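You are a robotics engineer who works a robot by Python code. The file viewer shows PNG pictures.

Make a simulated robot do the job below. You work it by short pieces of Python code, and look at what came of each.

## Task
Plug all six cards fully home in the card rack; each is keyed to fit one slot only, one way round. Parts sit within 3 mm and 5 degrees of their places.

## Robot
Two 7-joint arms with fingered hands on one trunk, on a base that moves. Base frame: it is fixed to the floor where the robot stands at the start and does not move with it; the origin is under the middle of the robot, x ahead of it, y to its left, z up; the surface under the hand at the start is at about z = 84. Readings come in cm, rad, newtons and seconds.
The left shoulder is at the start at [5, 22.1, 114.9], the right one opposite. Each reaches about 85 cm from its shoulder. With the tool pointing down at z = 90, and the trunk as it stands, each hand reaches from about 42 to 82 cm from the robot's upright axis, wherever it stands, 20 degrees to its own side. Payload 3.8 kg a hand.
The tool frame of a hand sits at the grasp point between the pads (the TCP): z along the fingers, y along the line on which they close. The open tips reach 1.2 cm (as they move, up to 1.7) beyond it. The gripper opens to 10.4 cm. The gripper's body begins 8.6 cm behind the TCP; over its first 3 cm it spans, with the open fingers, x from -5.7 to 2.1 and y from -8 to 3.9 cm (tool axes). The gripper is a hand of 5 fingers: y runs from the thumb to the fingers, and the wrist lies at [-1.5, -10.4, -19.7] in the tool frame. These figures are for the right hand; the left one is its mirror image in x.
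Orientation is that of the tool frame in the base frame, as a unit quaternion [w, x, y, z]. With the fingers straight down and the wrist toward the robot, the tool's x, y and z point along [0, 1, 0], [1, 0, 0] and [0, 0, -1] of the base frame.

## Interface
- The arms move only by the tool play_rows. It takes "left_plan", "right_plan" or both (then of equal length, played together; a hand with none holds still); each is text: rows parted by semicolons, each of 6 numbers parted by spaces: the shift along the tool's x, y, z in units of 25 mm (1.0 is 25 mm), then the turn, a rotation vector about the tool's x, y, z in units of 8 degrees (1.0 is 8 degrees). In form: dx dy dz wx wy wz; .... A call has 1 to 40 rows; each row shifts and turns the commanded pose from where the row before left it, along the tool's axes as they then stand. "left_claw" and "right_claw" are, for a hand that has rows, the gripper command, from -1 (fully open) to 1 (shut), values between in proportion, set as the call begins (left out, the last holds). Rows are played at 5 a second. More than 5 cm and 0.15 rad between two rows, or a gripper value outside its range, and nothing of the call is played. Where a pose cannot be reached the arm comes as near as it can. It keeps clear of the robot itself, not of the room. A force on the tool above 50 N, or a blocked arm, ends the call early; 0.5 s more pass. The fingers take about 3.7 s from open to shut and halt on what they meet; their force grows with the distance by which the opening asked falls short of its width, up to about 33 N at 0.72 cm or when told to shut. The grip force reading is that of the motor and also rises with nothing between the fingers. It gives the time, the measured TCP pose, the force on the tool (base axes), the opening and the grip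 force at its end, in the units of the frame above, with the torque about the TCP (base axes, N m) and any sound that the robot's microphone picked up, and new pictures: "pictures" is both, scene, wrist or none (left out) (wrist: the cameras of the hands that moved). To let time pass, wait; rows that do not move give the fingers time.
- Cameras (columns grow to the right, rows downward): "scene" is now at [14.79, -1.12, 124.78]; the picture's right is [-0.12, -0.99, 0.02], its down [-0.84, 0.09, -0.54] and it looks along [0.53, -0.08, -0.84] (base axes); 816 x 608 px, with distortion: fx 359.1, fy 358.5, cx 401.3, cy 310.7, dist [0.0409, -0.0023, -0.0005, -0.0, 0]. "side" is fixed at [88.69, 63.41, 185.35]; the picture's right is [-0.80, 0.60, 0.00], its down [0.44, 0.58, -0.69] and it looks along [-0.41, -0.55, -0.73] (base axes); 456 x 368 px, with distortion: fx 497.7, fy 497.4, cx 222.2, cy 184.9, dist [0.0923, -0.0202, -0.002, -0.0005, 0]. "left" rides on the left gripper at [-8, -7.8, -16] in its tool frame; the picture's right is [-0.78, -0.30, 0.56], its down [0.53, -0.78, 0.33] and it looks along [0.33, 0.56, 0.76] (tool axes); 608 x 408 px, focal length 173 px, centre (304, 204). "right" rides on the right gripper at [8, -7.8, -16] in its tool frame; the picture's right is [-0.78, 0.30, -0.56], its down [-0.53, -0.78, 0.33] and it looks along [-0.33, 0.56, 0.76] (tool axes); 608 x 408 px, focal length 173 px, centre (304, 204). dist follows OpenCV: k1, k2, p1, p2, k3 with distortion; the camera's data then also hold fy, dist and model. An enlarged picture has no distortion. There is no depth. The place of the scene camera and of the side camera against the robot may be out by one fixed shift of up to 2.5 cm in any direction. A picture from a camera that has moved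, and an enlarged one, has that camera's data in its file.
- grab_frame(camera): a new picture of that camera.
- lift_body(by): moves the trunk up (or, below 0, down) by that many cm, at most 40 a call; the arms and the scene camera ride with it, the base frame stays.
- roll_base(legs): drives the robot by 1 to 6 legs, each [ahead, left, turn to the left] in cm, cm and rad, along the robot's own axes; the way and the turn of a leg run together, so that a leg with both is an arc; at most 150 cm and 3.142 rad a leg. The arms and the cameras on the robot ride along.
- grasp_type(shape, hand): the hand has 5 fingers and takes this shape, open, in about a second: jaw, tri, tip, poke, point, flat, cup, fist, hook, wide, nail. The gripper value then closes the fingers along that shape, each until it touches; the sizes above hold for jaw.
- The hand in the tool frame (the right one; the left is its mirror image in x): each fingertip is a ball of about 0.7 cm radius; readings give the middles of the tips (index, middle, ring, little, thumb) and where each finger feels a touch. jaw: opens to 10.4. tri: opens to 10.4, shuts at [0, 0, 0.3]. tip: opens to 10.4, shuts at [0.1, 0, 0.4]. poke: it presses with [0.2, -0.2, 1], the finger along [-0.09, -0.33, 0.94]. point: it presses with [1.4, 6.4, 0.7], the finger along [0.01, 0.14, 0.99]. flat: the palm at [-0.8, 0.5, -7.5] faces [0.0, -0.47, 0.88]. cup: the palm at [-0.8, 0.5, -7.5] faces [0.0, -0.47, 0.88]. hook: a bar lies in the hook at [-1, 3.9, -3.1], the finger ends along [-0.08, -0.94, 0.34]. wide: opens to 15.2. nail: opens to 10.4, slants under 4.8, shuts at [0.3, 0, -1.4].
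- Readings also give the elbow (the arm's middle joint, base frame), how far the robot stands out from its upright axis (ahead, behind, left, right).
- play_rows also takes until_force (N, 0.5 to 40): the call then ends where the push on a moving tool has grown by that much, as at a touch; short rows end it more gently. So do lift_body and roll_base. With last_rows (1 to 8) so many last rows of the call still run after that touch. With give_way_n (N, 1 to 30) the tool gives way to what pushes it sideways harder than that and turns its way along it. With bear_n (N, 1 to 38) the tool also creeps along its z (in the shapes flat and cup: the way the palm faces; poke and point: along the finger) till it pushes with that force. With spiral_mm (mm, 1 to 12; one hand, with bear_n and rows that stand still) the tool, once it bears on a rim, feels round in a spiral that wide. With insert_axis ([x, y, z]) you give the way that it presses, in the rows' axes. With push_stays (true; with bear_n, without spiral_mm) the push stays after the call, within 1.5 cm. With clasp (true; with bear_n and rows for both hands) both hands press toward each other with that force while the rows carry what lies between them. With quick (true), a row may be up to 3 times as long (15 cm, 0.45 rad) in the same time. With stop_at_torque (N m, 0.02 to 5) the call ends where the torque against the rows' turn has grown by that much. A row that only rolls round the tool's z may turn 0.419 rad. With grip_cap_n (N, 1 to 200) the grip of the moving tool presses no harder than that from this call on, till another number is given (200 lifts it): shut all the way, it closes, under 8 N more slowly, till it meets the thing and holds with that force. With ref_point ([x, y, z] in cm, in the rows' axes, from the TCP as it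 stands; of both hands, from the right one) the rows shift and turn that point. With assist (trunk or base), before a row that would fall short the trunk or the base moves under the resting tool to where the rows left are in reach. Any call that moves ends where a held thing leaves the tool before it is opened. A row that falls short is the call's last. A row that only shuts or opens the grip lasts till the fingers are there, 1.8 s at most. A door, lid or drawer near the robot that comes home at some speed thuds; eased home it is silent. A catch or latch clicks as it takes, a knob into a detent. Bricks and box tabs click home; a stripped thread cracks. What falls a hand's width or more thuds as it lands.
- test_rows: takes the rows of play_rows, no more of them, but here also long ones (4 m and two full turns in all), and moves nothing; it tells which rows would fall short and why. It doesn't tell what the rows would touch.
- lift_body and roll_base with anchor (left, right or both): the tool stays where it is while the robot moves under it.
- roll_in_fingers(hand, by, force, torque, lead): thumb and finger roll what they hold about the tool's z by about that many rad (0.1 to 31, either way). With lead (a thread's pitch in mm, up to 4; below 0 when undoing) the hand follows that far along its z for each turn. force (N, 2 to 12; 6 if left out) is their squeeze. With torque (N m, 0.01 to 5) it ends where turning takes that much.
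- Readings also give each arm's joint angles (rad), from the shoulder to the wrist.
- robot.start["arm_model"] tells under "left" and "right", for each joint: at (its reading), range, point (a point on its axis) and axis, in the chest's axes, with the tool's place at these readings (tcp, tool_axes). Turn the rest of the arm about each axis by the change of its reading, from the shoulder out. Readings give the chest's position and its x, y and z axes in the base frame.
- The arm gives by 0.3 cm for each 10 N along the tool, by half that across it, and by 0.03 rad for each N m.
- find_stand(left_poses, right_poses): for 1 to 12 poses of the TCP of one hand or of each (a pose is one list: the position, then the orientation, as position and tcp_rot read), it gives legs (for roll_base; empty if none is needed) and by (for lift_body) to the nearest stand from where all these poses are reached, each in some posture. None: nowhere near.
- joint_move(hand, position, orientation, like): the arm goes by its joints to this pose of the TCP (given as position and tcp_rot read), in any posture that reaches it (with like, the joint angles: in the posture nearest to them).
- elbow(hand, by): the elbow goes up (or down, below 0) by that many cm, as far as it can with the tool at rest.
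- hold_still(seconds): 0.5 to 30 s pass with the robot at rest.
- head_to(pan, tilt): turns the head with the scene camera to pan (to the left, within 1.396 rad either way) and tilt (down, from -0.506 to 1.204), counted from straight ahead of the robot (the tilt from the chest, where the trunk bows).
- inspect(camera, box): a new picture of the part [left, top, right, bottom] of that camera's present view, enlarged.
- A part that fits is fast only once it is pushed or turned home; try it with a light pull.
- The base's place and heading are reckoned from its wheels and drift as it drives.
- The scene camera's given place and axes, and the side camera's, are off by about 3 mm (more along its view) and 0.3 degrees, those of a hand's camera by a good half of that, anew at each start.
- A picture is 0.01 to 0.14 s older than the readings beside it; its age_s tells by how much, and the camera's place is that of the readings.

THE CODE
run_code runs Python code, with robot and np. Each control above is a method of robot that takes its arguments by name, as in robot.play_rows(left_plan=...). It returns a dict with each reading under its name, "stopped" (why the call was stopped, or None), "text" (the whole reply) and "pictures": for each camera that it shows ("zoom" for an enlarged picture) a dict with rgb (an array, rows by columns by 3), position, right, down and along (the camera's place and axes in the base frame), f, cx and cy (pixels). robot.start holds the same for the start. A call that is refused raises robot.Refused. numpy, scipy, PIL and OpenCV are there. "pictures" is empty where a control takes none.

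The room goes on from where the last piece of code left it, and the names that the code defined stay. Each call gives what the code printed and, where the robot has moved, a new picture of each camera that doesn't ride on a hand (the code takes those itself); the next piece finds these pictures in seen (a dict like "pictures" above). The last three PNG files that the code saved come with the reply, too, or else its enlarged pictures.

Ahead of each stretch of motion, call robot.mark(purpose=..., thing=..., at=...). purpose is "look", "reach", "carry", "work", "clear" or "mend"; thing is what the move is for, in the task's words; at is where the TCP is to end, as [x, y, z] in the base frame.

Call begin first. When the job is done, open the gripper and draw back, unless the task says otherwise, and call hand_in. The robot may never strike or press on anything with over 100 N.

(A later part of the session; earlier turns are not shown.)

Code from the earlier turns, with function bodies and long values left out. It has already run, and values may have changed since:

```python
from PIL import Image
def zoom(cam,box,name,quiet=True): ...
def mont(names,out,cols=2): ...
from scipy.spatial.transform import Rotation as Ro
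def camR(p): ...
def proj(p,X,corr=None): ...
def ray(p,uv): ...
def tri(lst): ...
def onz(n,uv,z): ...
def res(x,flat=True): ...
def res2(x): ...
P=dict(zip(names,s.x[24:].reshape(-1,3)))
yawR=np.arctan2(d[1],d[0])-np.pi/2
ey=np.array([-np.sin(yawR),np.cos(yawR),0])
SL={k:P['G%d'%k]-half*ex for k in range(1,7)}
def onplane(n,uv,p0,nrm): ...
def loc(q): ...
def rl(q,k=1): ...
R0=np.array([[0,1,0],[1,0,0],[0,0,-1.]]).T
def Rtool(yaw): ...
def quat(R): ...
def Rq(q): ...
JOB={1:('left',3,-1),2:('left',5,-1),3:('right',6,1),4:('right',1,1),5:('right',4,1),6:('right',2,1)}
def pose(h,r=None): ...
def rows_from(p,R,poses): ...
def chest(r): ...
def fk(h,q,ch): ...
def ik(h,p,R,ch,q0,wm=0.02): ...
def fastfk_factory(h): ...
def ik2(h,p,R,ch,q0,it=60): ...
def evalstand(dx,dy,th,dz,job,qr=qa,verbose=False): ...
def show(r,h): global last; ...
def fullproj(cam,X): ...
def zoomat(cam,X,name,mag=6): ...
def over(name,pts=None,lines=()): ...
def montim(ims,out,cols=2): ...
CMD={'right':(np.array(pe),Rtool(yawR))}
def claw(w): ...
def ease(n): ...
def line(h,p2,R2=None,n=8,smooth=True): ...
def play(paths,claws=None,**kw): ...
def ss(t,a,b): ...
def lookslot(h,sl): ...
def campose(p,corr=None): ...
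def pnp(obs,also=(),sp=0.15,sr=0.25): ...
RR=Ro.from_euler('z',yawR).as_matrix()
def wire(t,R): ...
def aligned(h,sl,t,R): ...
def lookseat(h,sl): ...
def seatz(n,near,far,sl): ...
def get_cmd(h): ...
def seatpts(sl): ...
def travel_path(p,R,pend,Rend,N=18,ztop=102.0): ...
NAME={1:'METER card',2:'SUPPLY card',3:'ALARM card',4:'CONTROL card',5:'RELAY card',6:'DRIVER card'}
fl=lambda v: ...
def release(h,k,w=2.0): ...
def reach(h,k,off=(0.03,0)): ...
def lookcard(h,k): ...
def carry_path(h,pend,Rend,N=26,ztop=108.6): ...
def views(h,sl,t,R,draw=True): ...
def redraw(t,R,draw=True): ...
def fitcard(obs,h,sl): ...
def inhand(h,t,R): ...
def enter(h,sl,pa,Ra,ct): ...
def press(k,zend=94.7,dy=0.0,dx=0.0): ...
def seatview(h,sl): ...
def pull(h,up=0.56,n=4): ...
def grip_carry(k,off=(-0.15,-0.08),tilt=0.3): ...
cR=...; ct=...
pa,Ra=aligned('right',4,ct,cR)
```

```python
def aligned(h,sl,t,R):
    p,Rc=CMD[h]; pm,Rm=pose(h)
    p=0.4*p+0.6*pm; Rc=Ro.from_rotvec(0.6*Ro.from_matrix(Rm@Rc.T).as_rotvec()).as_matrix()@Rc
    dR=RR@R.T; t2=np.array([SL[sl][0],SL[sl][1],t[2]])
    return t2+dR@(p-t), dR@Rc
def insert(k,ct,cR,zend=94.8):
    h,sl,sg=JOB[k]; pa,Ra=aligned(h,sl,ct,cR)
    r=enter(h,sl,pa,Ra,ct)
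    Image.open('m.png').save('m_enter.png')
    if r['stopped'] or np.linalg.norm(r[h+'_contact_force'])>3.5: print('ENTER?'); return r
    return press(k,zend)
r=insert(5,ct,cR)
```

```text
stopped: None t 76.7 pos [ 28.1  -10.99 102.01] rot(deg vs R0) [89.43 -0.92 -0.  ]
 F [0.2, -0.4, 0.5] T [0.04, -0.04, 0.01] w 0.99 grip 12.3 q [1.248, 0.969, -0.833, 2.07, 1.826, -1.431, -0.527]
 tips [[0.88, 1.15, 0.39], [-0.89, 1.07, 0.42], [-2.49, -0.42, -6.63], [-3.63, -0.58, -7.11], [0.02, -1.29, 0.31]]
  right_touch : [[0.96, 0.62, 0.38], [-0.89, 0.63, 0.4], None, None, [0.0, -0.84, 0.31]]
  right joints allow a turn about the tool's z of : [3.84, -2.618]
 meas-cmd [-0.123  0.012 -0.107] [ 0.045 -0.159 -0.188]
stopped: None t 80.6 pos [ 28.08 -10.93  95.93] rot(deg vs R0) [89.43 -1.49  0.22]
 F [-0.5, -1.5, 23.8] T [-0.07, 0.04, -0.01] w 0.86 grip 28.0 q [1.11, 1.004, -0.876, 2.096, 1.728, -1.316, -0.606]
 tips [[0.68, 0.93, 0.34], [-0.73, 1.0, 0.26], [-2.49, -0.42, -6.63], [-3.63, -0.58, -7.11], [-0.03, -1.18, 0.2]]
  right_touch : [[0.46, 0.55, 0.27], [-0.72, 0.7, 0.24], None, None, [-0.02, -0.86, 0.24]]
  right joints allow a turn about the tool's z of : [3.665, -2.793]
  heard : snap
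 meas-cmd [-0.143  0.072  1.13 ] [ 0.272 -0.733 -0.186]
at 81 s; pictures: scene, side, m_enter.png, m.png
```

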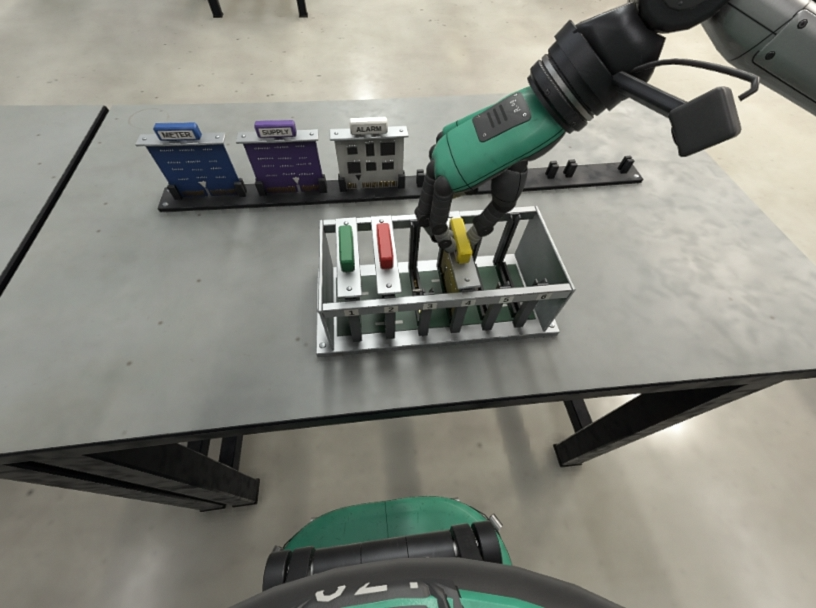

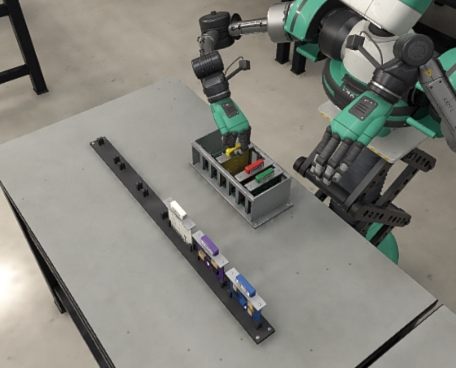

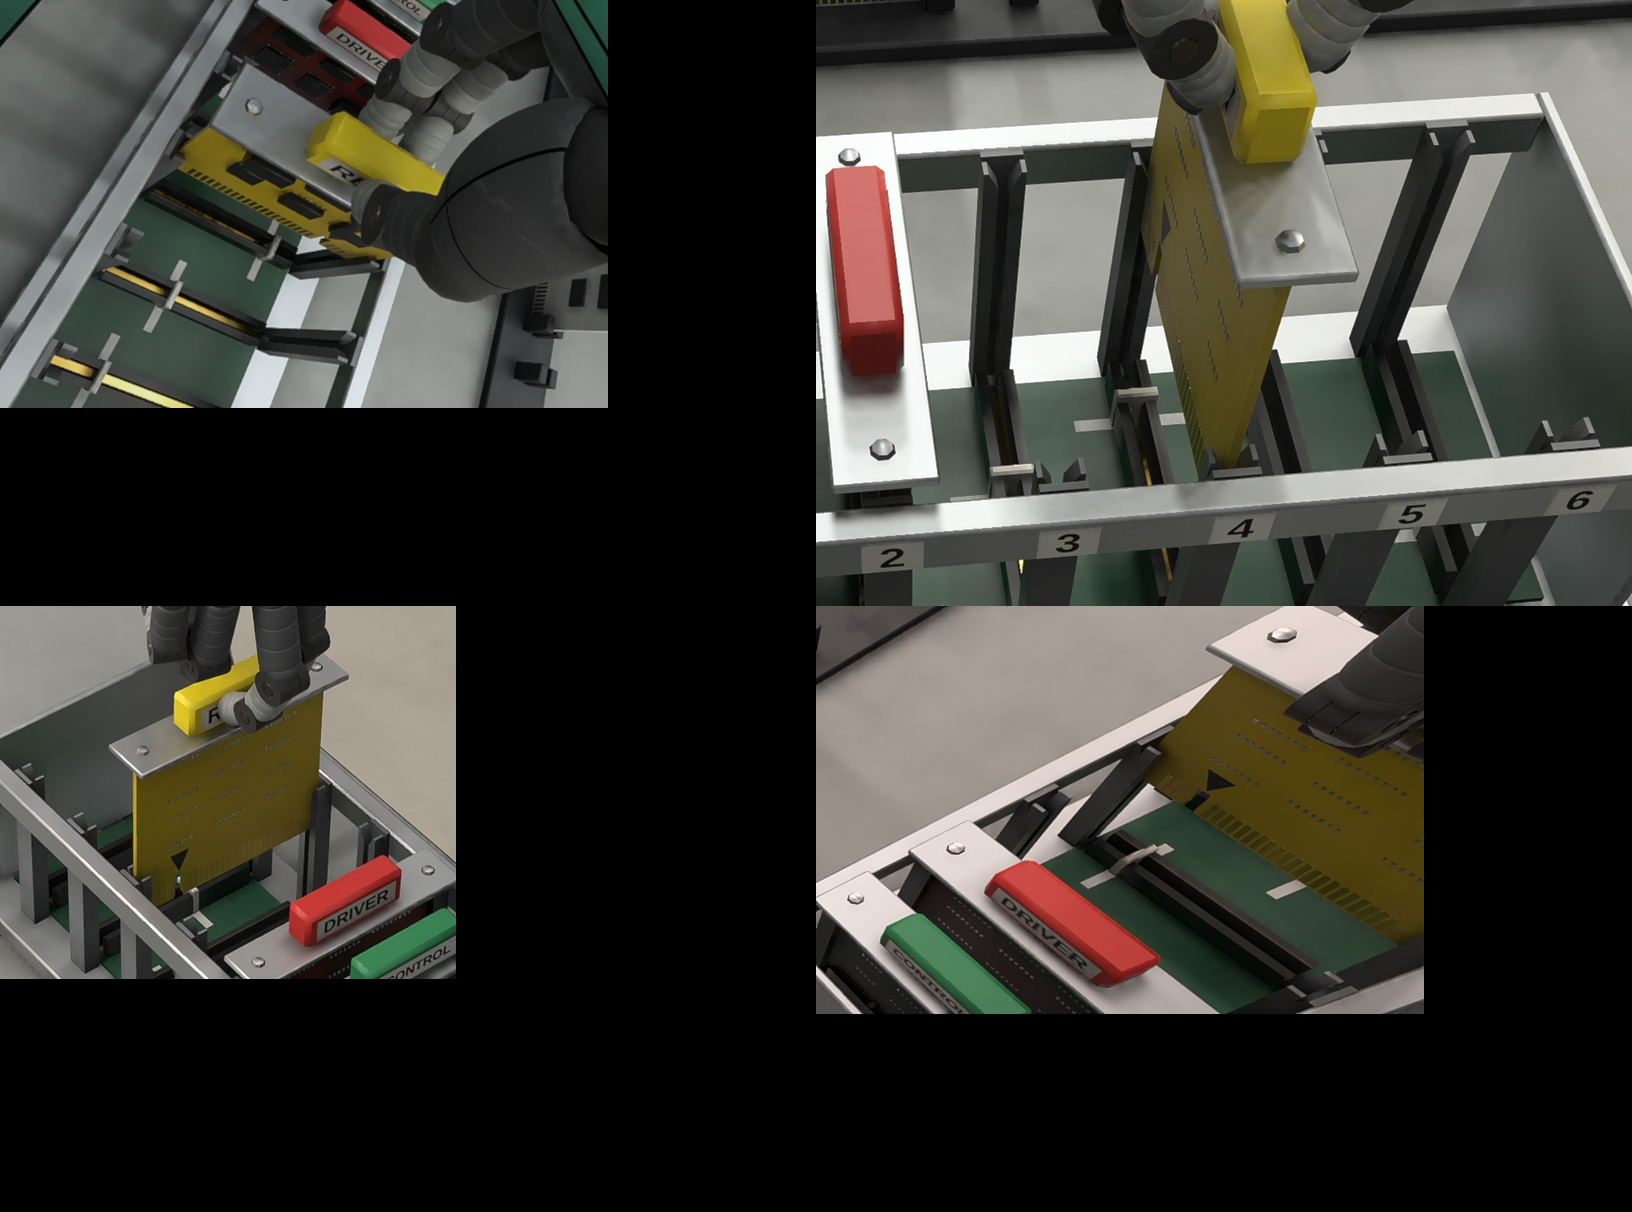

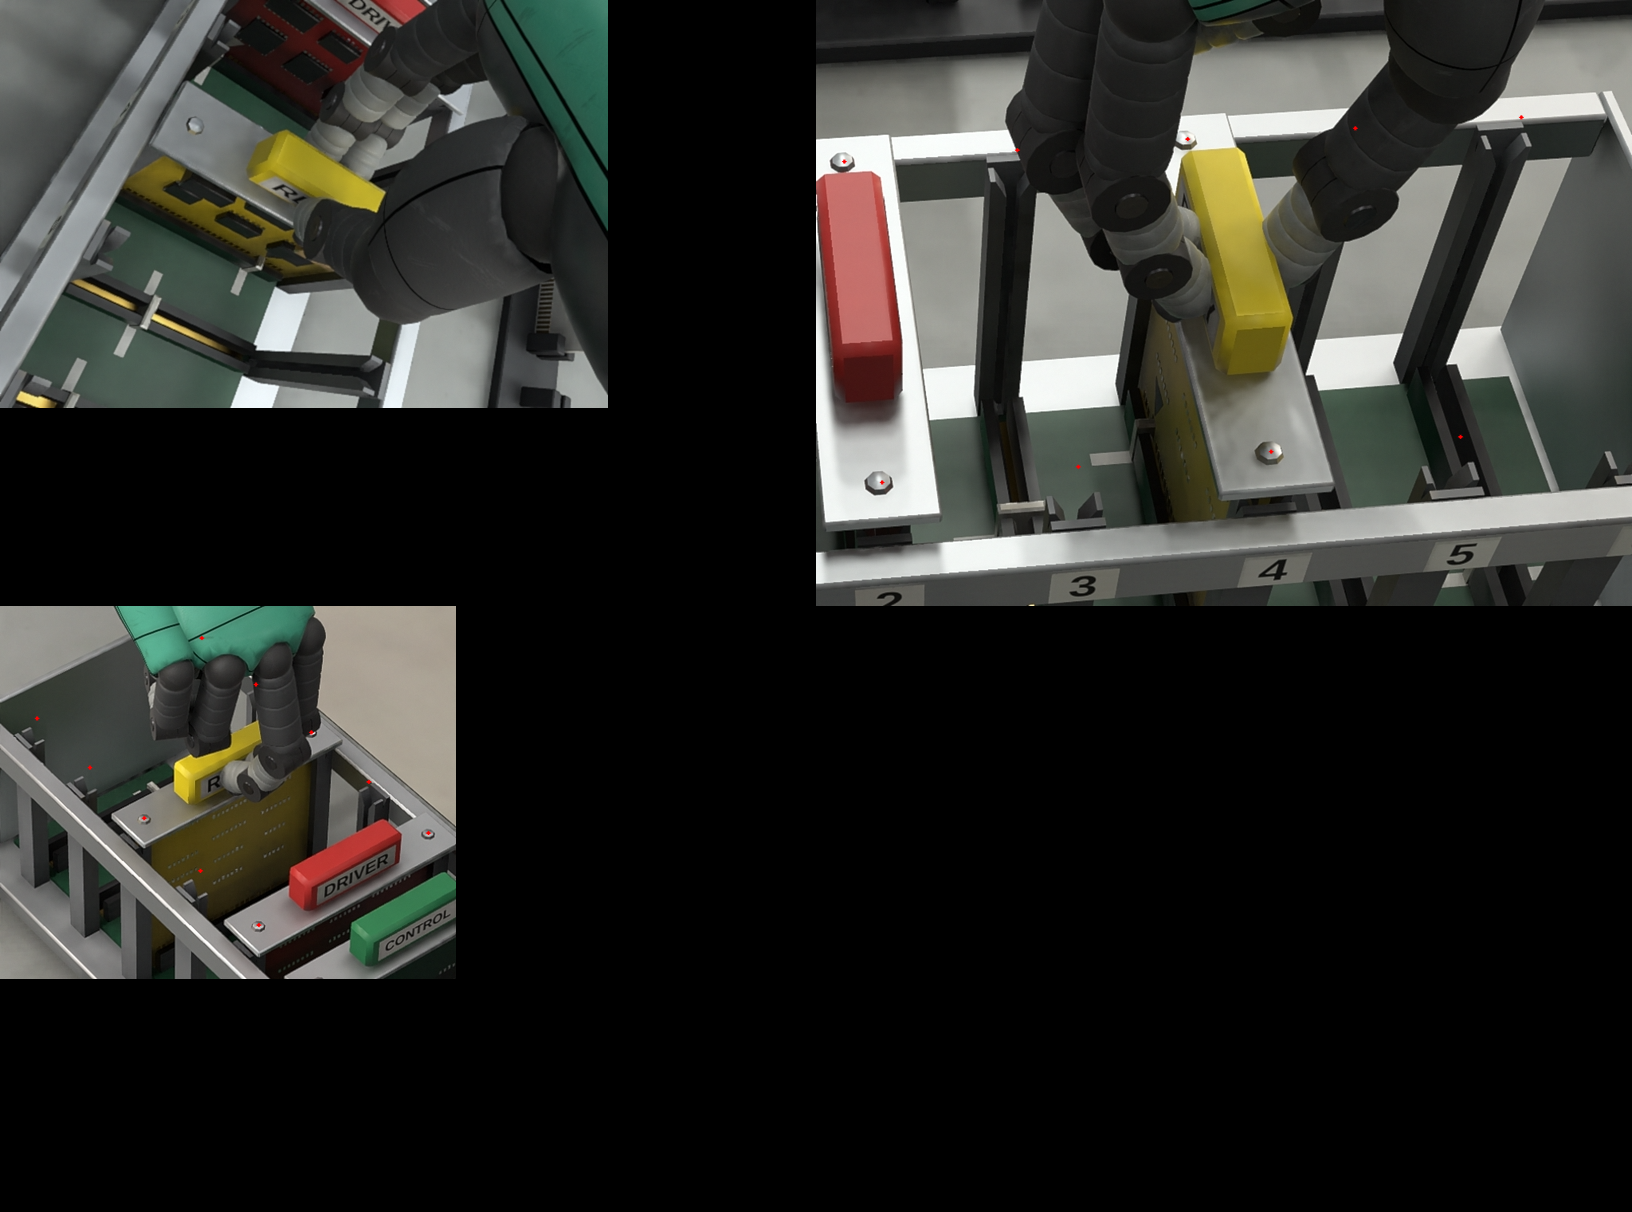

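```python
if pull('right',0.56):
    r=release('right',5,2.0)
    if not r['stopped'] and r['right_gripper_width']>1.5:
        r=reach('right',3)
    lookcard('right',3)
else: seatview('right',4)
```

```text
stopped: None t 81.8 pos [ 28.23 -10.97  96.32] rot(deg vs R0) [89.43 -0.8  -0.12]
 F [0.1, 0.6, -8.6] T [0.0, -0.01, -0.01] w 0.83 grip 27.7 q [1.119, 0.998, -0.873, 2.094, 1.737, -1.333, -0.595]
 tips [[0.66, 0.93, 0.37], [-0.73, 1.0, 0.26], [-2.49, -0.42, -6.63], [-3.63, -0.58, -7.11], [-0.03, -1.18, 0.2]]
  right_touch : [[0.48, 0.71, 0.42], [-0.65, 0.7, 0.29], None, None, [-0.09, -0.81, 0.21]]
  right joints allow a turn about the tool's z of : [3.142, -2.793]
 meas-cmd [ 0.007  0.032 -0.17 ] [-0.069 -0.044 -0.188]
PULL ok 0.38999999999998636
stopped: None t 85.0 pos [ 28.29 -10.87  99.48] rot(deg vs R0) [89.43 -0.8  -0.12]
 F [-0.9, -0.3, -0.8] T [0.0, -0.01, -0.03] w 2.07 grip 0.0 q [1.18, 0.976, -0.838, 2.08, 1.78, -1.395, -0.557]
 tips [[0.73, 1.74, 0.35], [-0.88, 1.77, 0.41], [-2.5, -0.66, -5.58], [-3.66, -0.81, -6.19], [-0.01, -1.74, 0.3]]
  right joints allow a turn about the tool's z of : [3.665, -2.618]
 meas-cmd [ 0.067  0.132 -0.02 ] [-0.069 -0.044 -0.188]
stopped: None t 89.7 pos [51.52 -2.76 95.74] rot(deg vs R0) [-0.65  0.24  0.08]
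 F [-0.1, -0.8, -0.6] T [0.04, 0.0, -0.01] w 3.16 grip 0.1 q [1.452, 0.339, -1.194, 1.396, 0.744, -1.435, 0.963]
 tips [[0.76, 2.28, 0.41], [-0.85, 2.23, 0.32], [-2.5, -0.66, -5.58], [-3.66, -0.81, -6.19], [0.06, -2.37, 0.3]]
  right joints allow a turn about the tool's z of : [1.222, -1.571]
 meas-cmd [-0.102  0.081  0.09 ] [ 0.082  0.243 -0.078]
at 90 s; pictures: scene, side, m.png
```

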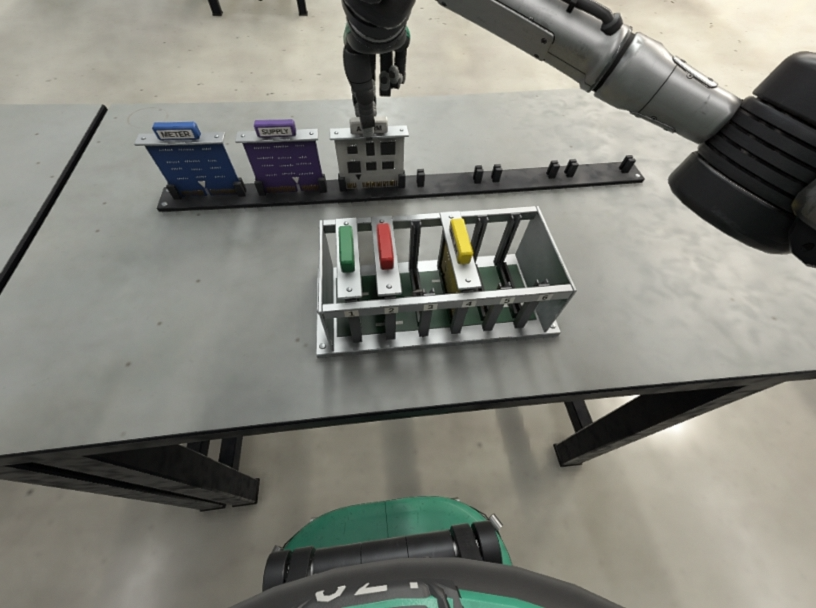

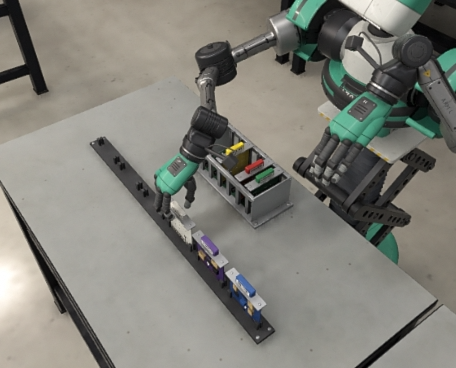

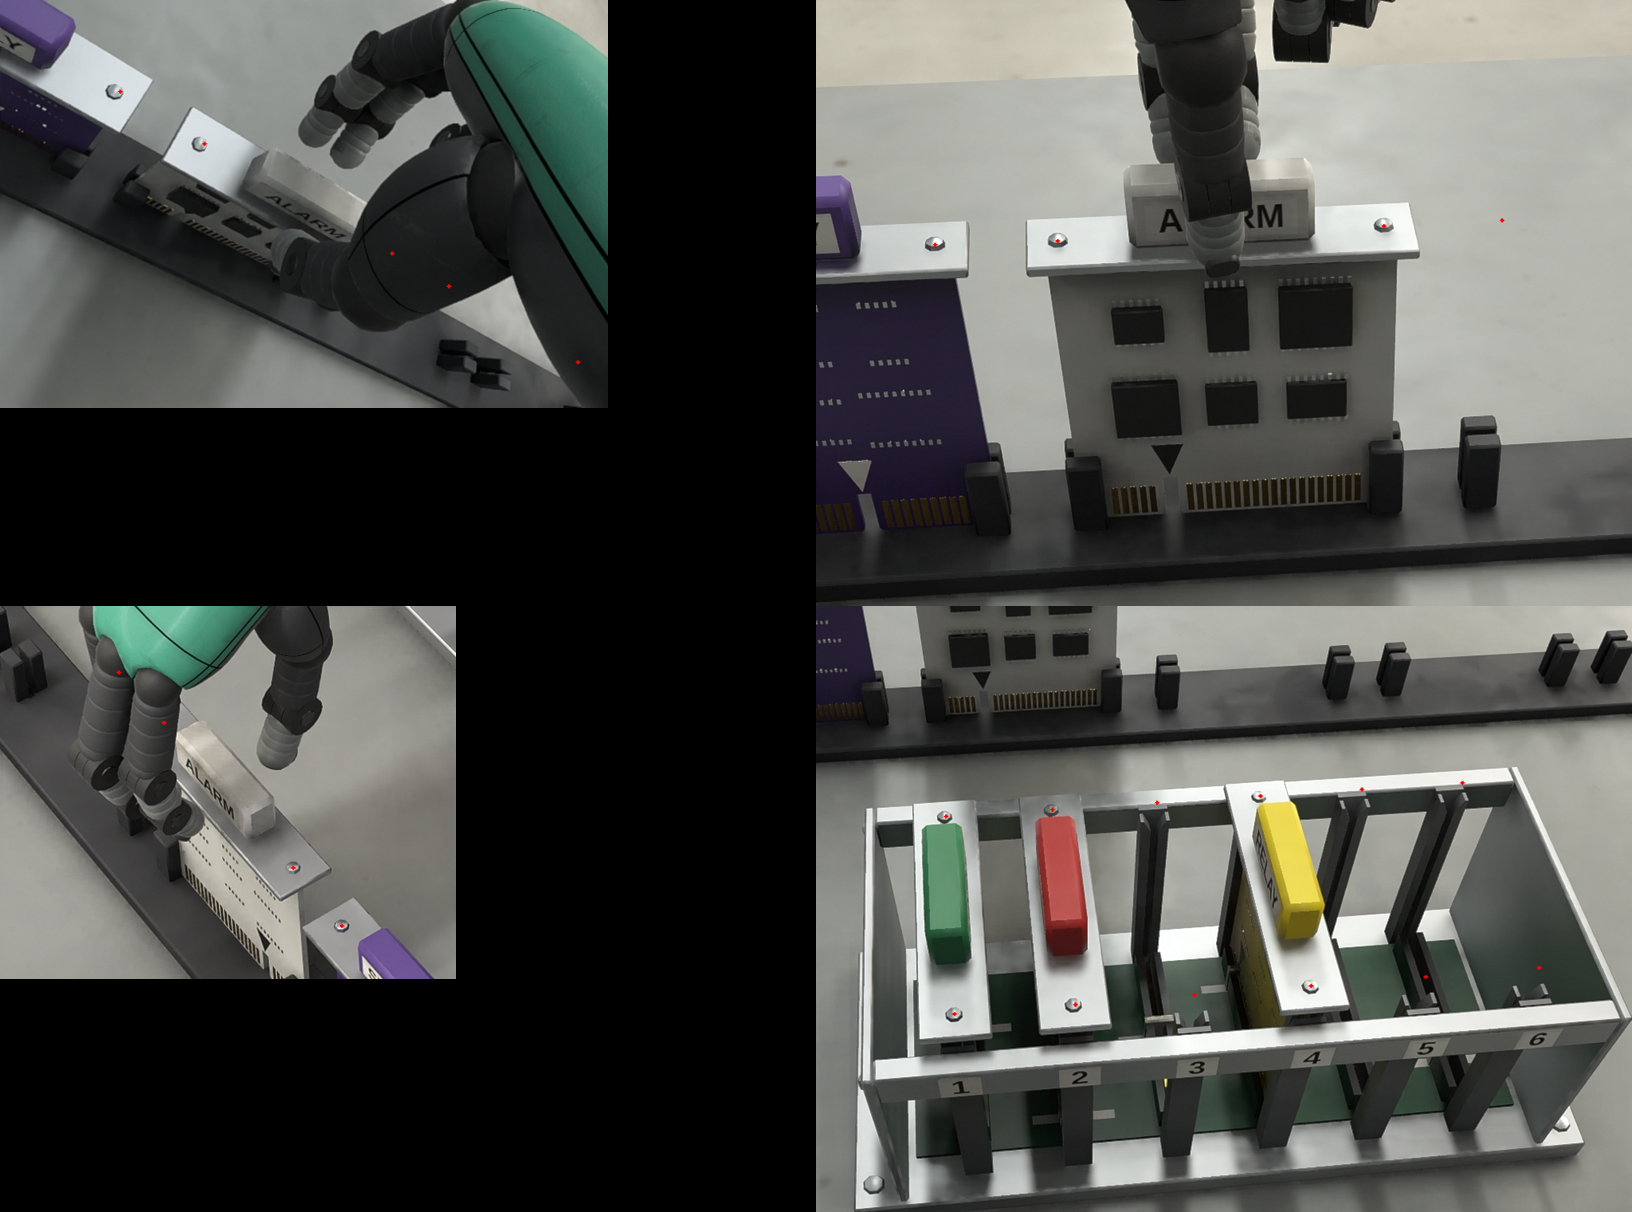

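```python
if grip_carry(3,off=(-0.22,-0.08),tilt=0.1): views('right',6,None,None,False)
```

```text
stopped: None t 91.7 pos [51.52 -2.77 95.75] rot(deg vs R0) [-0.65  0.24  0.08]
 F [-0.2, 0.4, 0.1] T [-0.01, 0.0, 0.05] w 0.79 grip 11.4 q [1.452, 0.339, -1.194, 1.396, 0.744, -1.435, 0.963]
 tips [[0.85, 1.05, 0.41], [-0.89, 1.16, 0.46], [-2.46, -0.7, -5.96], [-3.53, -0.76, -6.79], [-0.08, -1.27, 0.35]]
  left_mean force : [-0.21, -0.02, 0.13]
  right_mean force : [0.1, 0.1, 0.42]
  right_touch : [[0.92, 0.69, 0.37], [-0.91, 0.56, 0.42], None, None, [0.0, -0.8, 0.29]]
  right joints allow a turn about the tool's z of : [1.222, -1.571]
 meas-cmd [-0.102  0.071  0.1  ] [ 0.082  0.243 -0.078]
stopped: None t 97.3 pos [ 28.22 -18.96 105.62] rot(deg vs R0) [89.43 -0.    0.23]
 F [0.7, 0.9, -0.2] T [0.01, 0.05, 0.0] w 0.79 grip 12.2 q [1.138, 1.079, -0.578, 1.995, 1.957, -1.609, -0.661]
 tips [[0.76, 1.08, 0.44], [-0.9, 1.07, 0.36], [-2.45, -0.4, -6.52], [-3.67, -0.57, -7.01], [-0.08, -1.27, 0.35]]
  right_touch : [[0.78, 0.71, 0.47], [-0.92, 0.54, 0.35], None, None, [0.02, -0.81, 0.26]]
  right joints allow a turn about the tool's z of : [3.84, -2.443]
 meas-cmd [ 0.026  0.027 -0.08 ] [ 0.129 -0.001 -0.002]
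at 97 s; pictures: scene, side, m.png, m2.png
```

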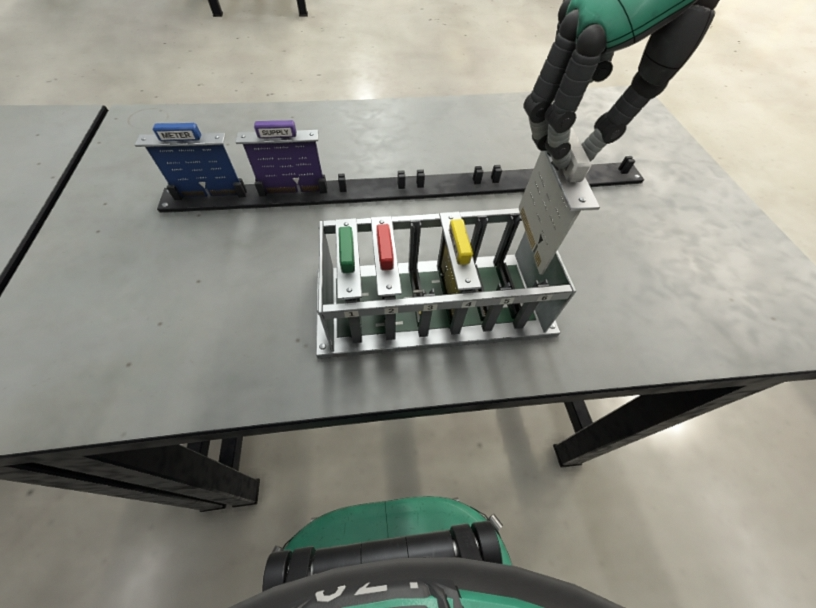

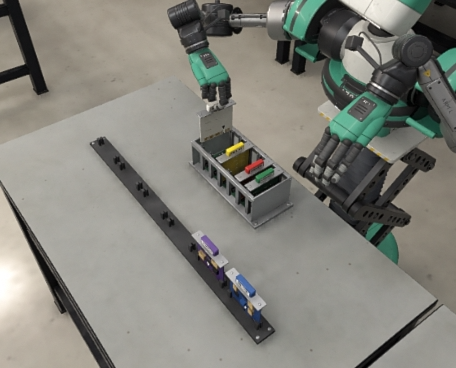

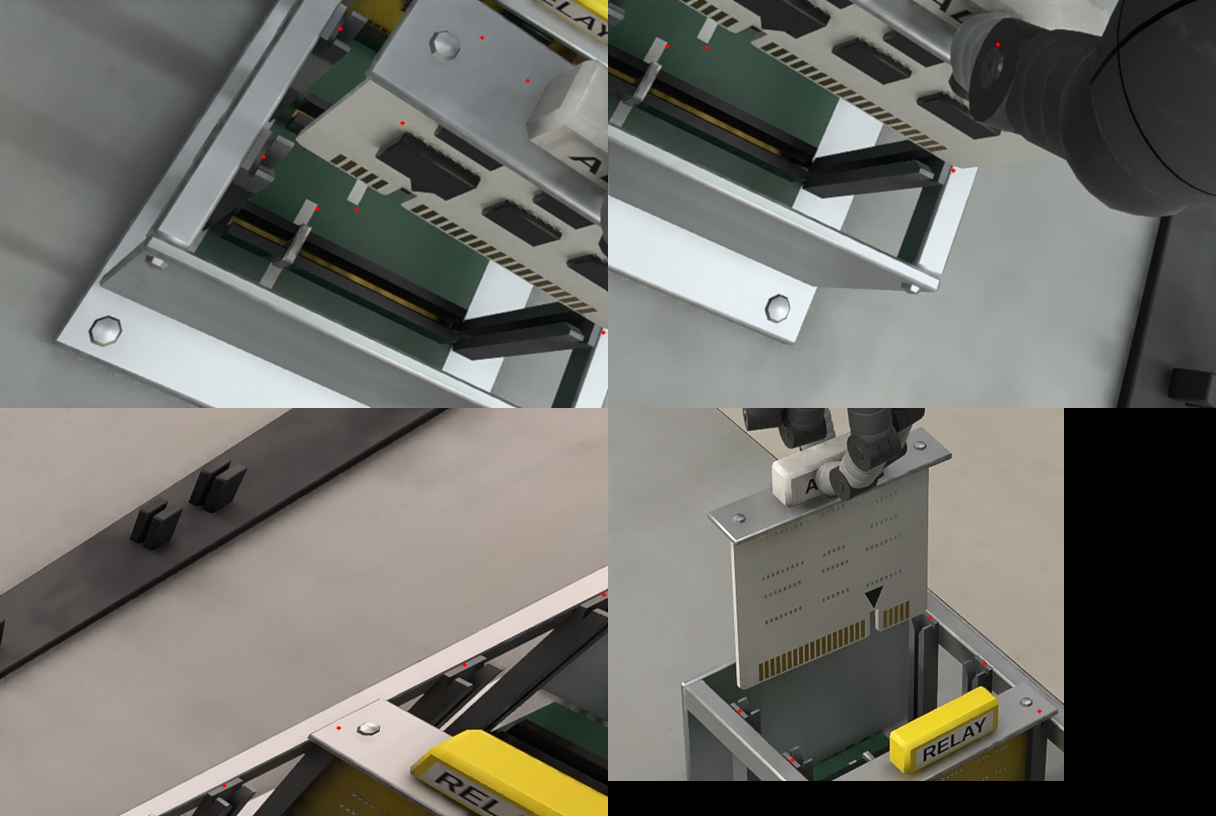

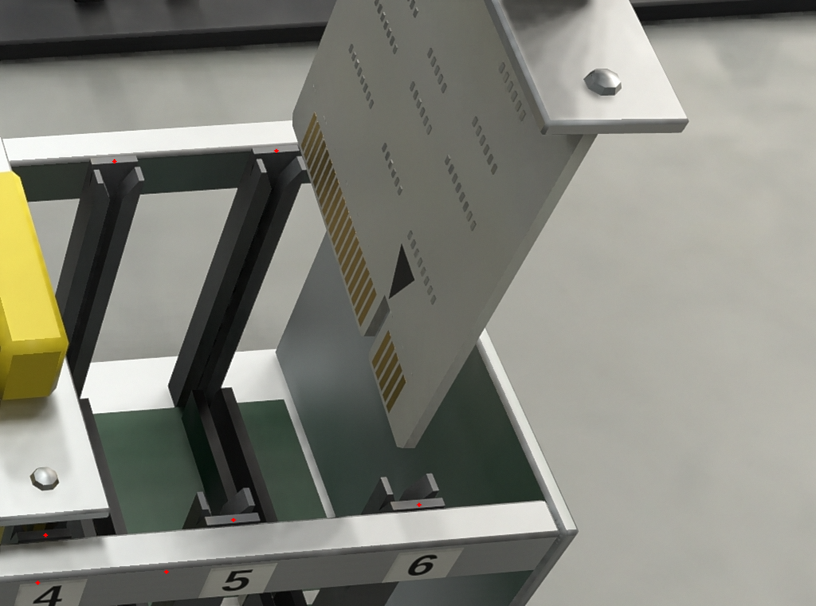

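```python
mid=(SL[3]+SL[4])/2
for a,b in (('RS','RS3'),('RS2','RS4')):
    P[b]=P[a]-2*((P[a]-mid)@ey)*ey
pnp({'A':{'N6':(253,149),'N5':(331,22),'M6l':(311,202),'M5r':(352,202),'RS4':(105,331)},'B':{'RS3':(170,308),'M6l':(54,39),'M5r':(94,40)}})
ct,cR=fitcard({'A':{'sn':(444,45),'nuR':(298,135)},'B':{'fuR':(364,167)},'D':{'sf':(131,110),'sn':(312,37),'fuL':(134,277),'nuL':(317,205)},'E':{'sn':(603,81),'nu0':(405,447),'fuL':(293,117)}},'right',6)
pa,Ra=aligned('right',6,ct,cR); print(pa,np.degrees(Ro.from_matrix(Ra@R0.T).as_euler('zyx')))
inhand('right',ct,cR)
redraw(ct,cR)
```

```text
pnp right rms 0.83 max 2.1 [0.31  0.085 0.282] [-0.129 -0.394 -0.04 ] base shift [0.319 0.112 0.062]
A sn [-1.8  0.2] | A nuR [-0.1 -0.5] | B fuR [-4.3 -0.5] | D sf [-0.5  0.5] | D sn [0.3 1.3] | D fuL [-0.6  0.8] | D nuL [ 1.9 -2.8] | E sn [-0.6 -0.6] | E nu0 [ 0.3 -1.6] | E fuL [-0.2 -4.2] | 
card top [  0.201   0.025 104.257] rot [ 1.371 -0.223 -3.746]
bottom near [-4.745  0.575 94.824] far [ 5.234 -0.078 94.855]
[ 28.02  -18.986 105.656] [93.176  0.203 -1.198]
in hand: top [-0.394  0.075  1.364] rot [-1.142 -0.232  3.743]
at 97 s; pictures: m.png, m2.png
```

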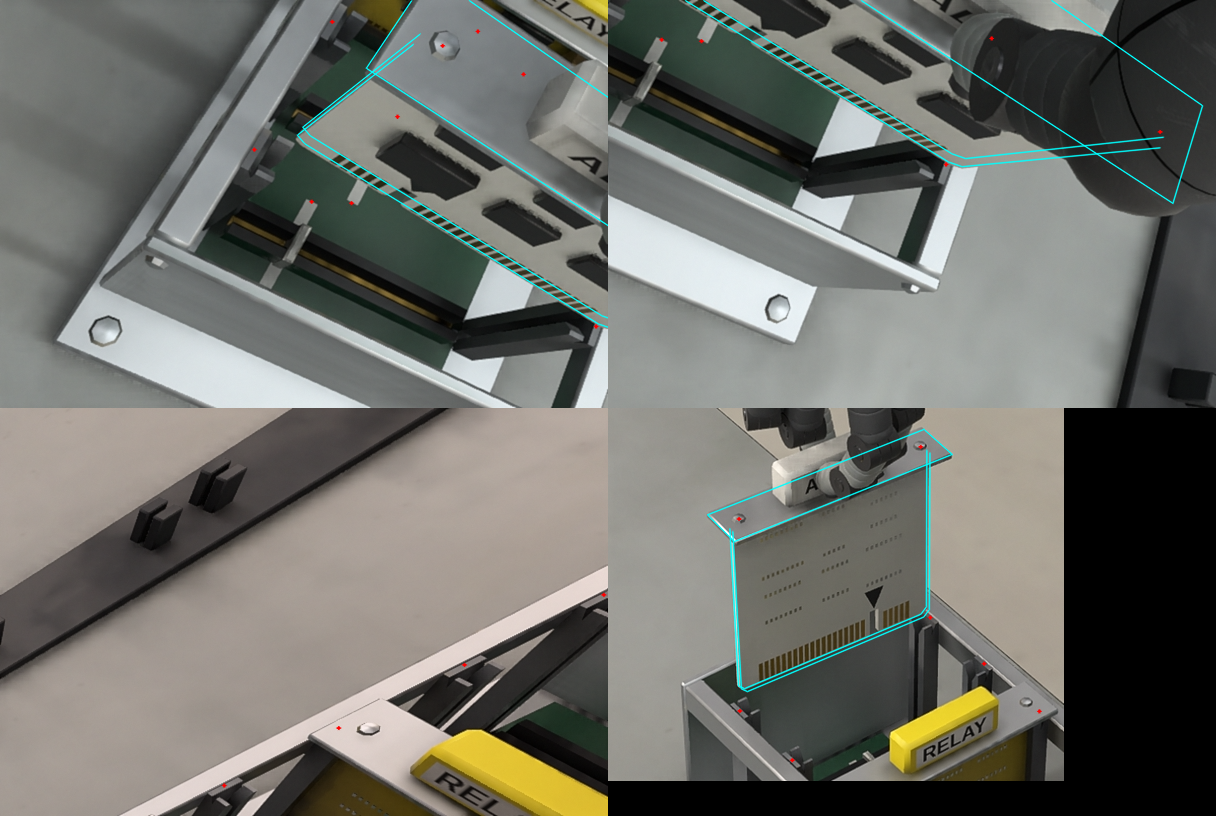

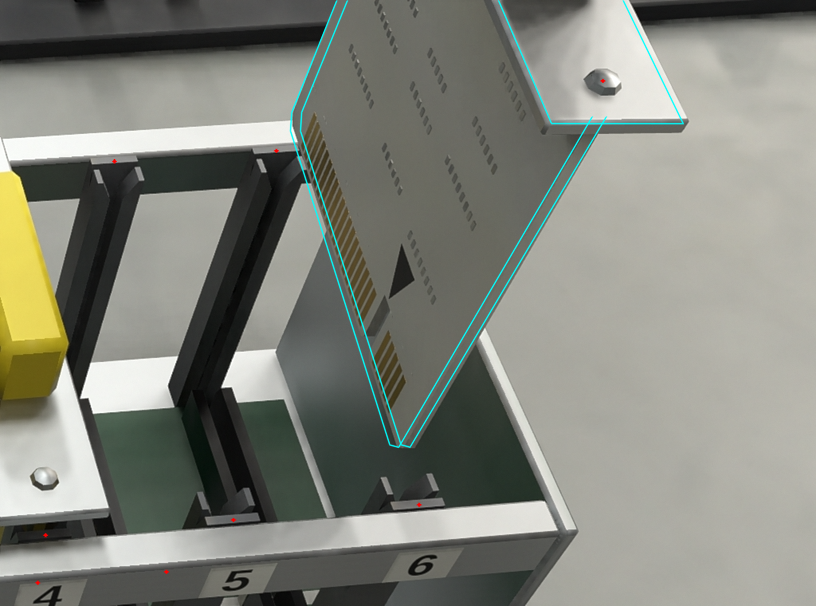

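```python
r=enter('right',6,pa,Ra,ct)
```

```text
stopped: None t 100.0 pos [ 28.01 -18.89 102.01] rot(deg vs R0) [93.32  0.2  -1.04]
 F [-0.6, -0.4, -0.8] T [0.01, 0.01, -0.07] w 0.77 grip 11.4 q [1.087, 1.096, -0.63, 2.009, 1.936, -1.58, -0.757]
 tips [[0.76, 1.08, 0.44], [-0.86, 1.01, 0.24], [-2.45, -0.4, -6.52], [-3.67, -0.57, -7.01], [-0.08, -1.27, 0.35]]
  right_touch : [[0.98, 0.63, 0.4], [-0.76, 0.45, 0.43], None, None, [0.0, -0.83, 0.26]]
  right joints allow a turn about the tool's z of : [3.84, -2.443]
 meas-cmd [-0.01   0.096 -0.089] [ 0.161 -0.001  0.148]
at 100 s; pictures: scene, side, m.png
```

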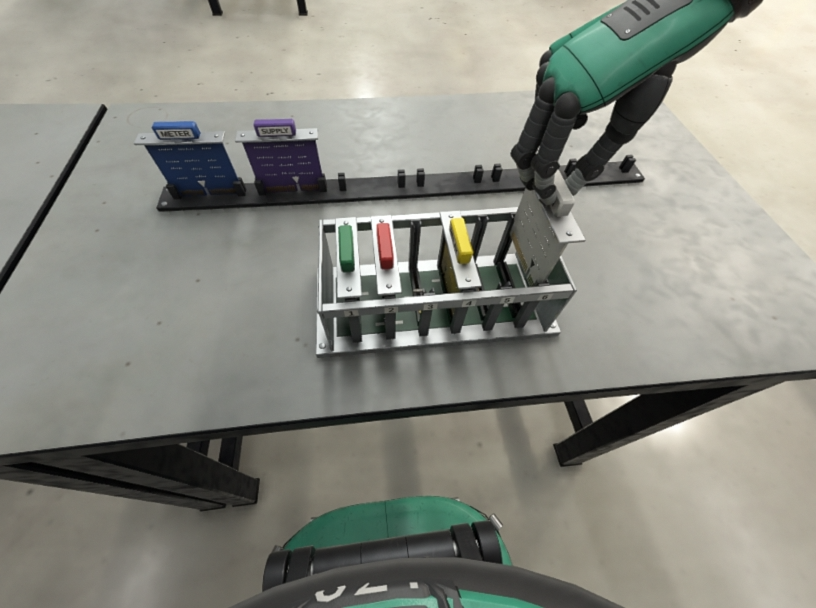

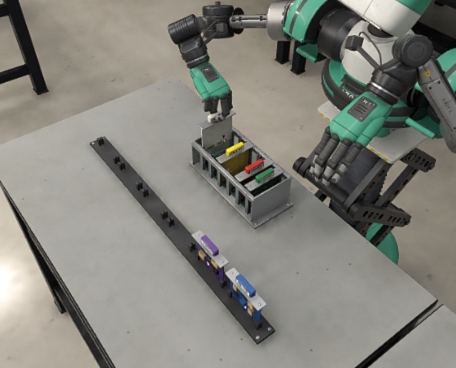

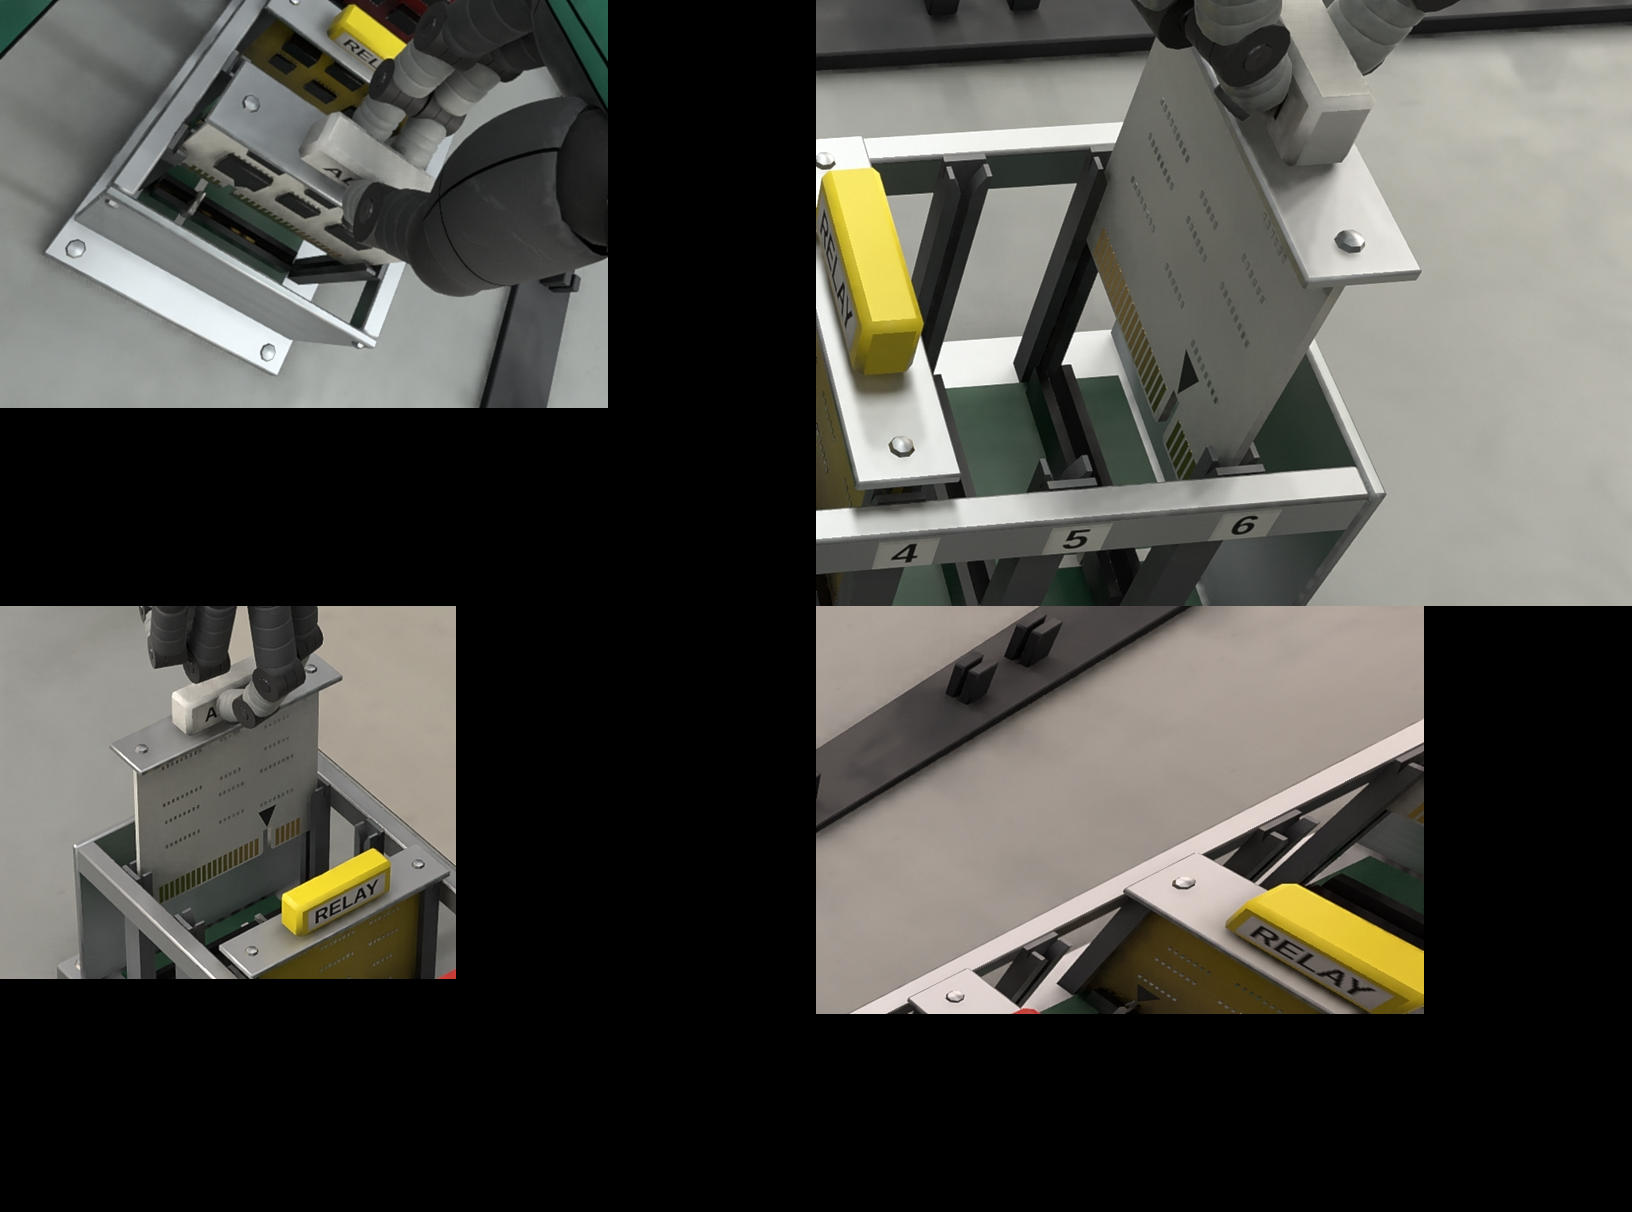

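```python
r=press(3,94.75,dy=-0.05)
```

```text
stopped: None t 104.0 pos [ 28.16 -18.84  96.12] rot(deg vs R0) [92.97 -0.59 -0.79]
 F [4.2, -1.0, 28.0] T [-0.05, 0.03, -0.05] w 0.73 grip 28.4 q [0.935, 1.138, -0.656, 2.037, 1.861, -1.449, -0.857]
 tips [[0.74, 1.05, 0.33], [-0.59, 0.85, 0.36], [-2.45, -0.4, -6.52], [-3.67, -0.57, -7.01], [0.08, -1.19, 0.33]]
  right_touch : [[0.77, 0.61, 0.34], [-0.48, 0.57, 0.25], None, None, [0.11, -0.77, 0.33]]
  right joints allow a turn about the tool's z of : [1.396, -2.443]
  heard : snap
 meas-cmd [0.14  0.196 1.37 ] [ 0.412 -0.8   -0.187]
at 104 s; pictures: scene, side, m.png
```

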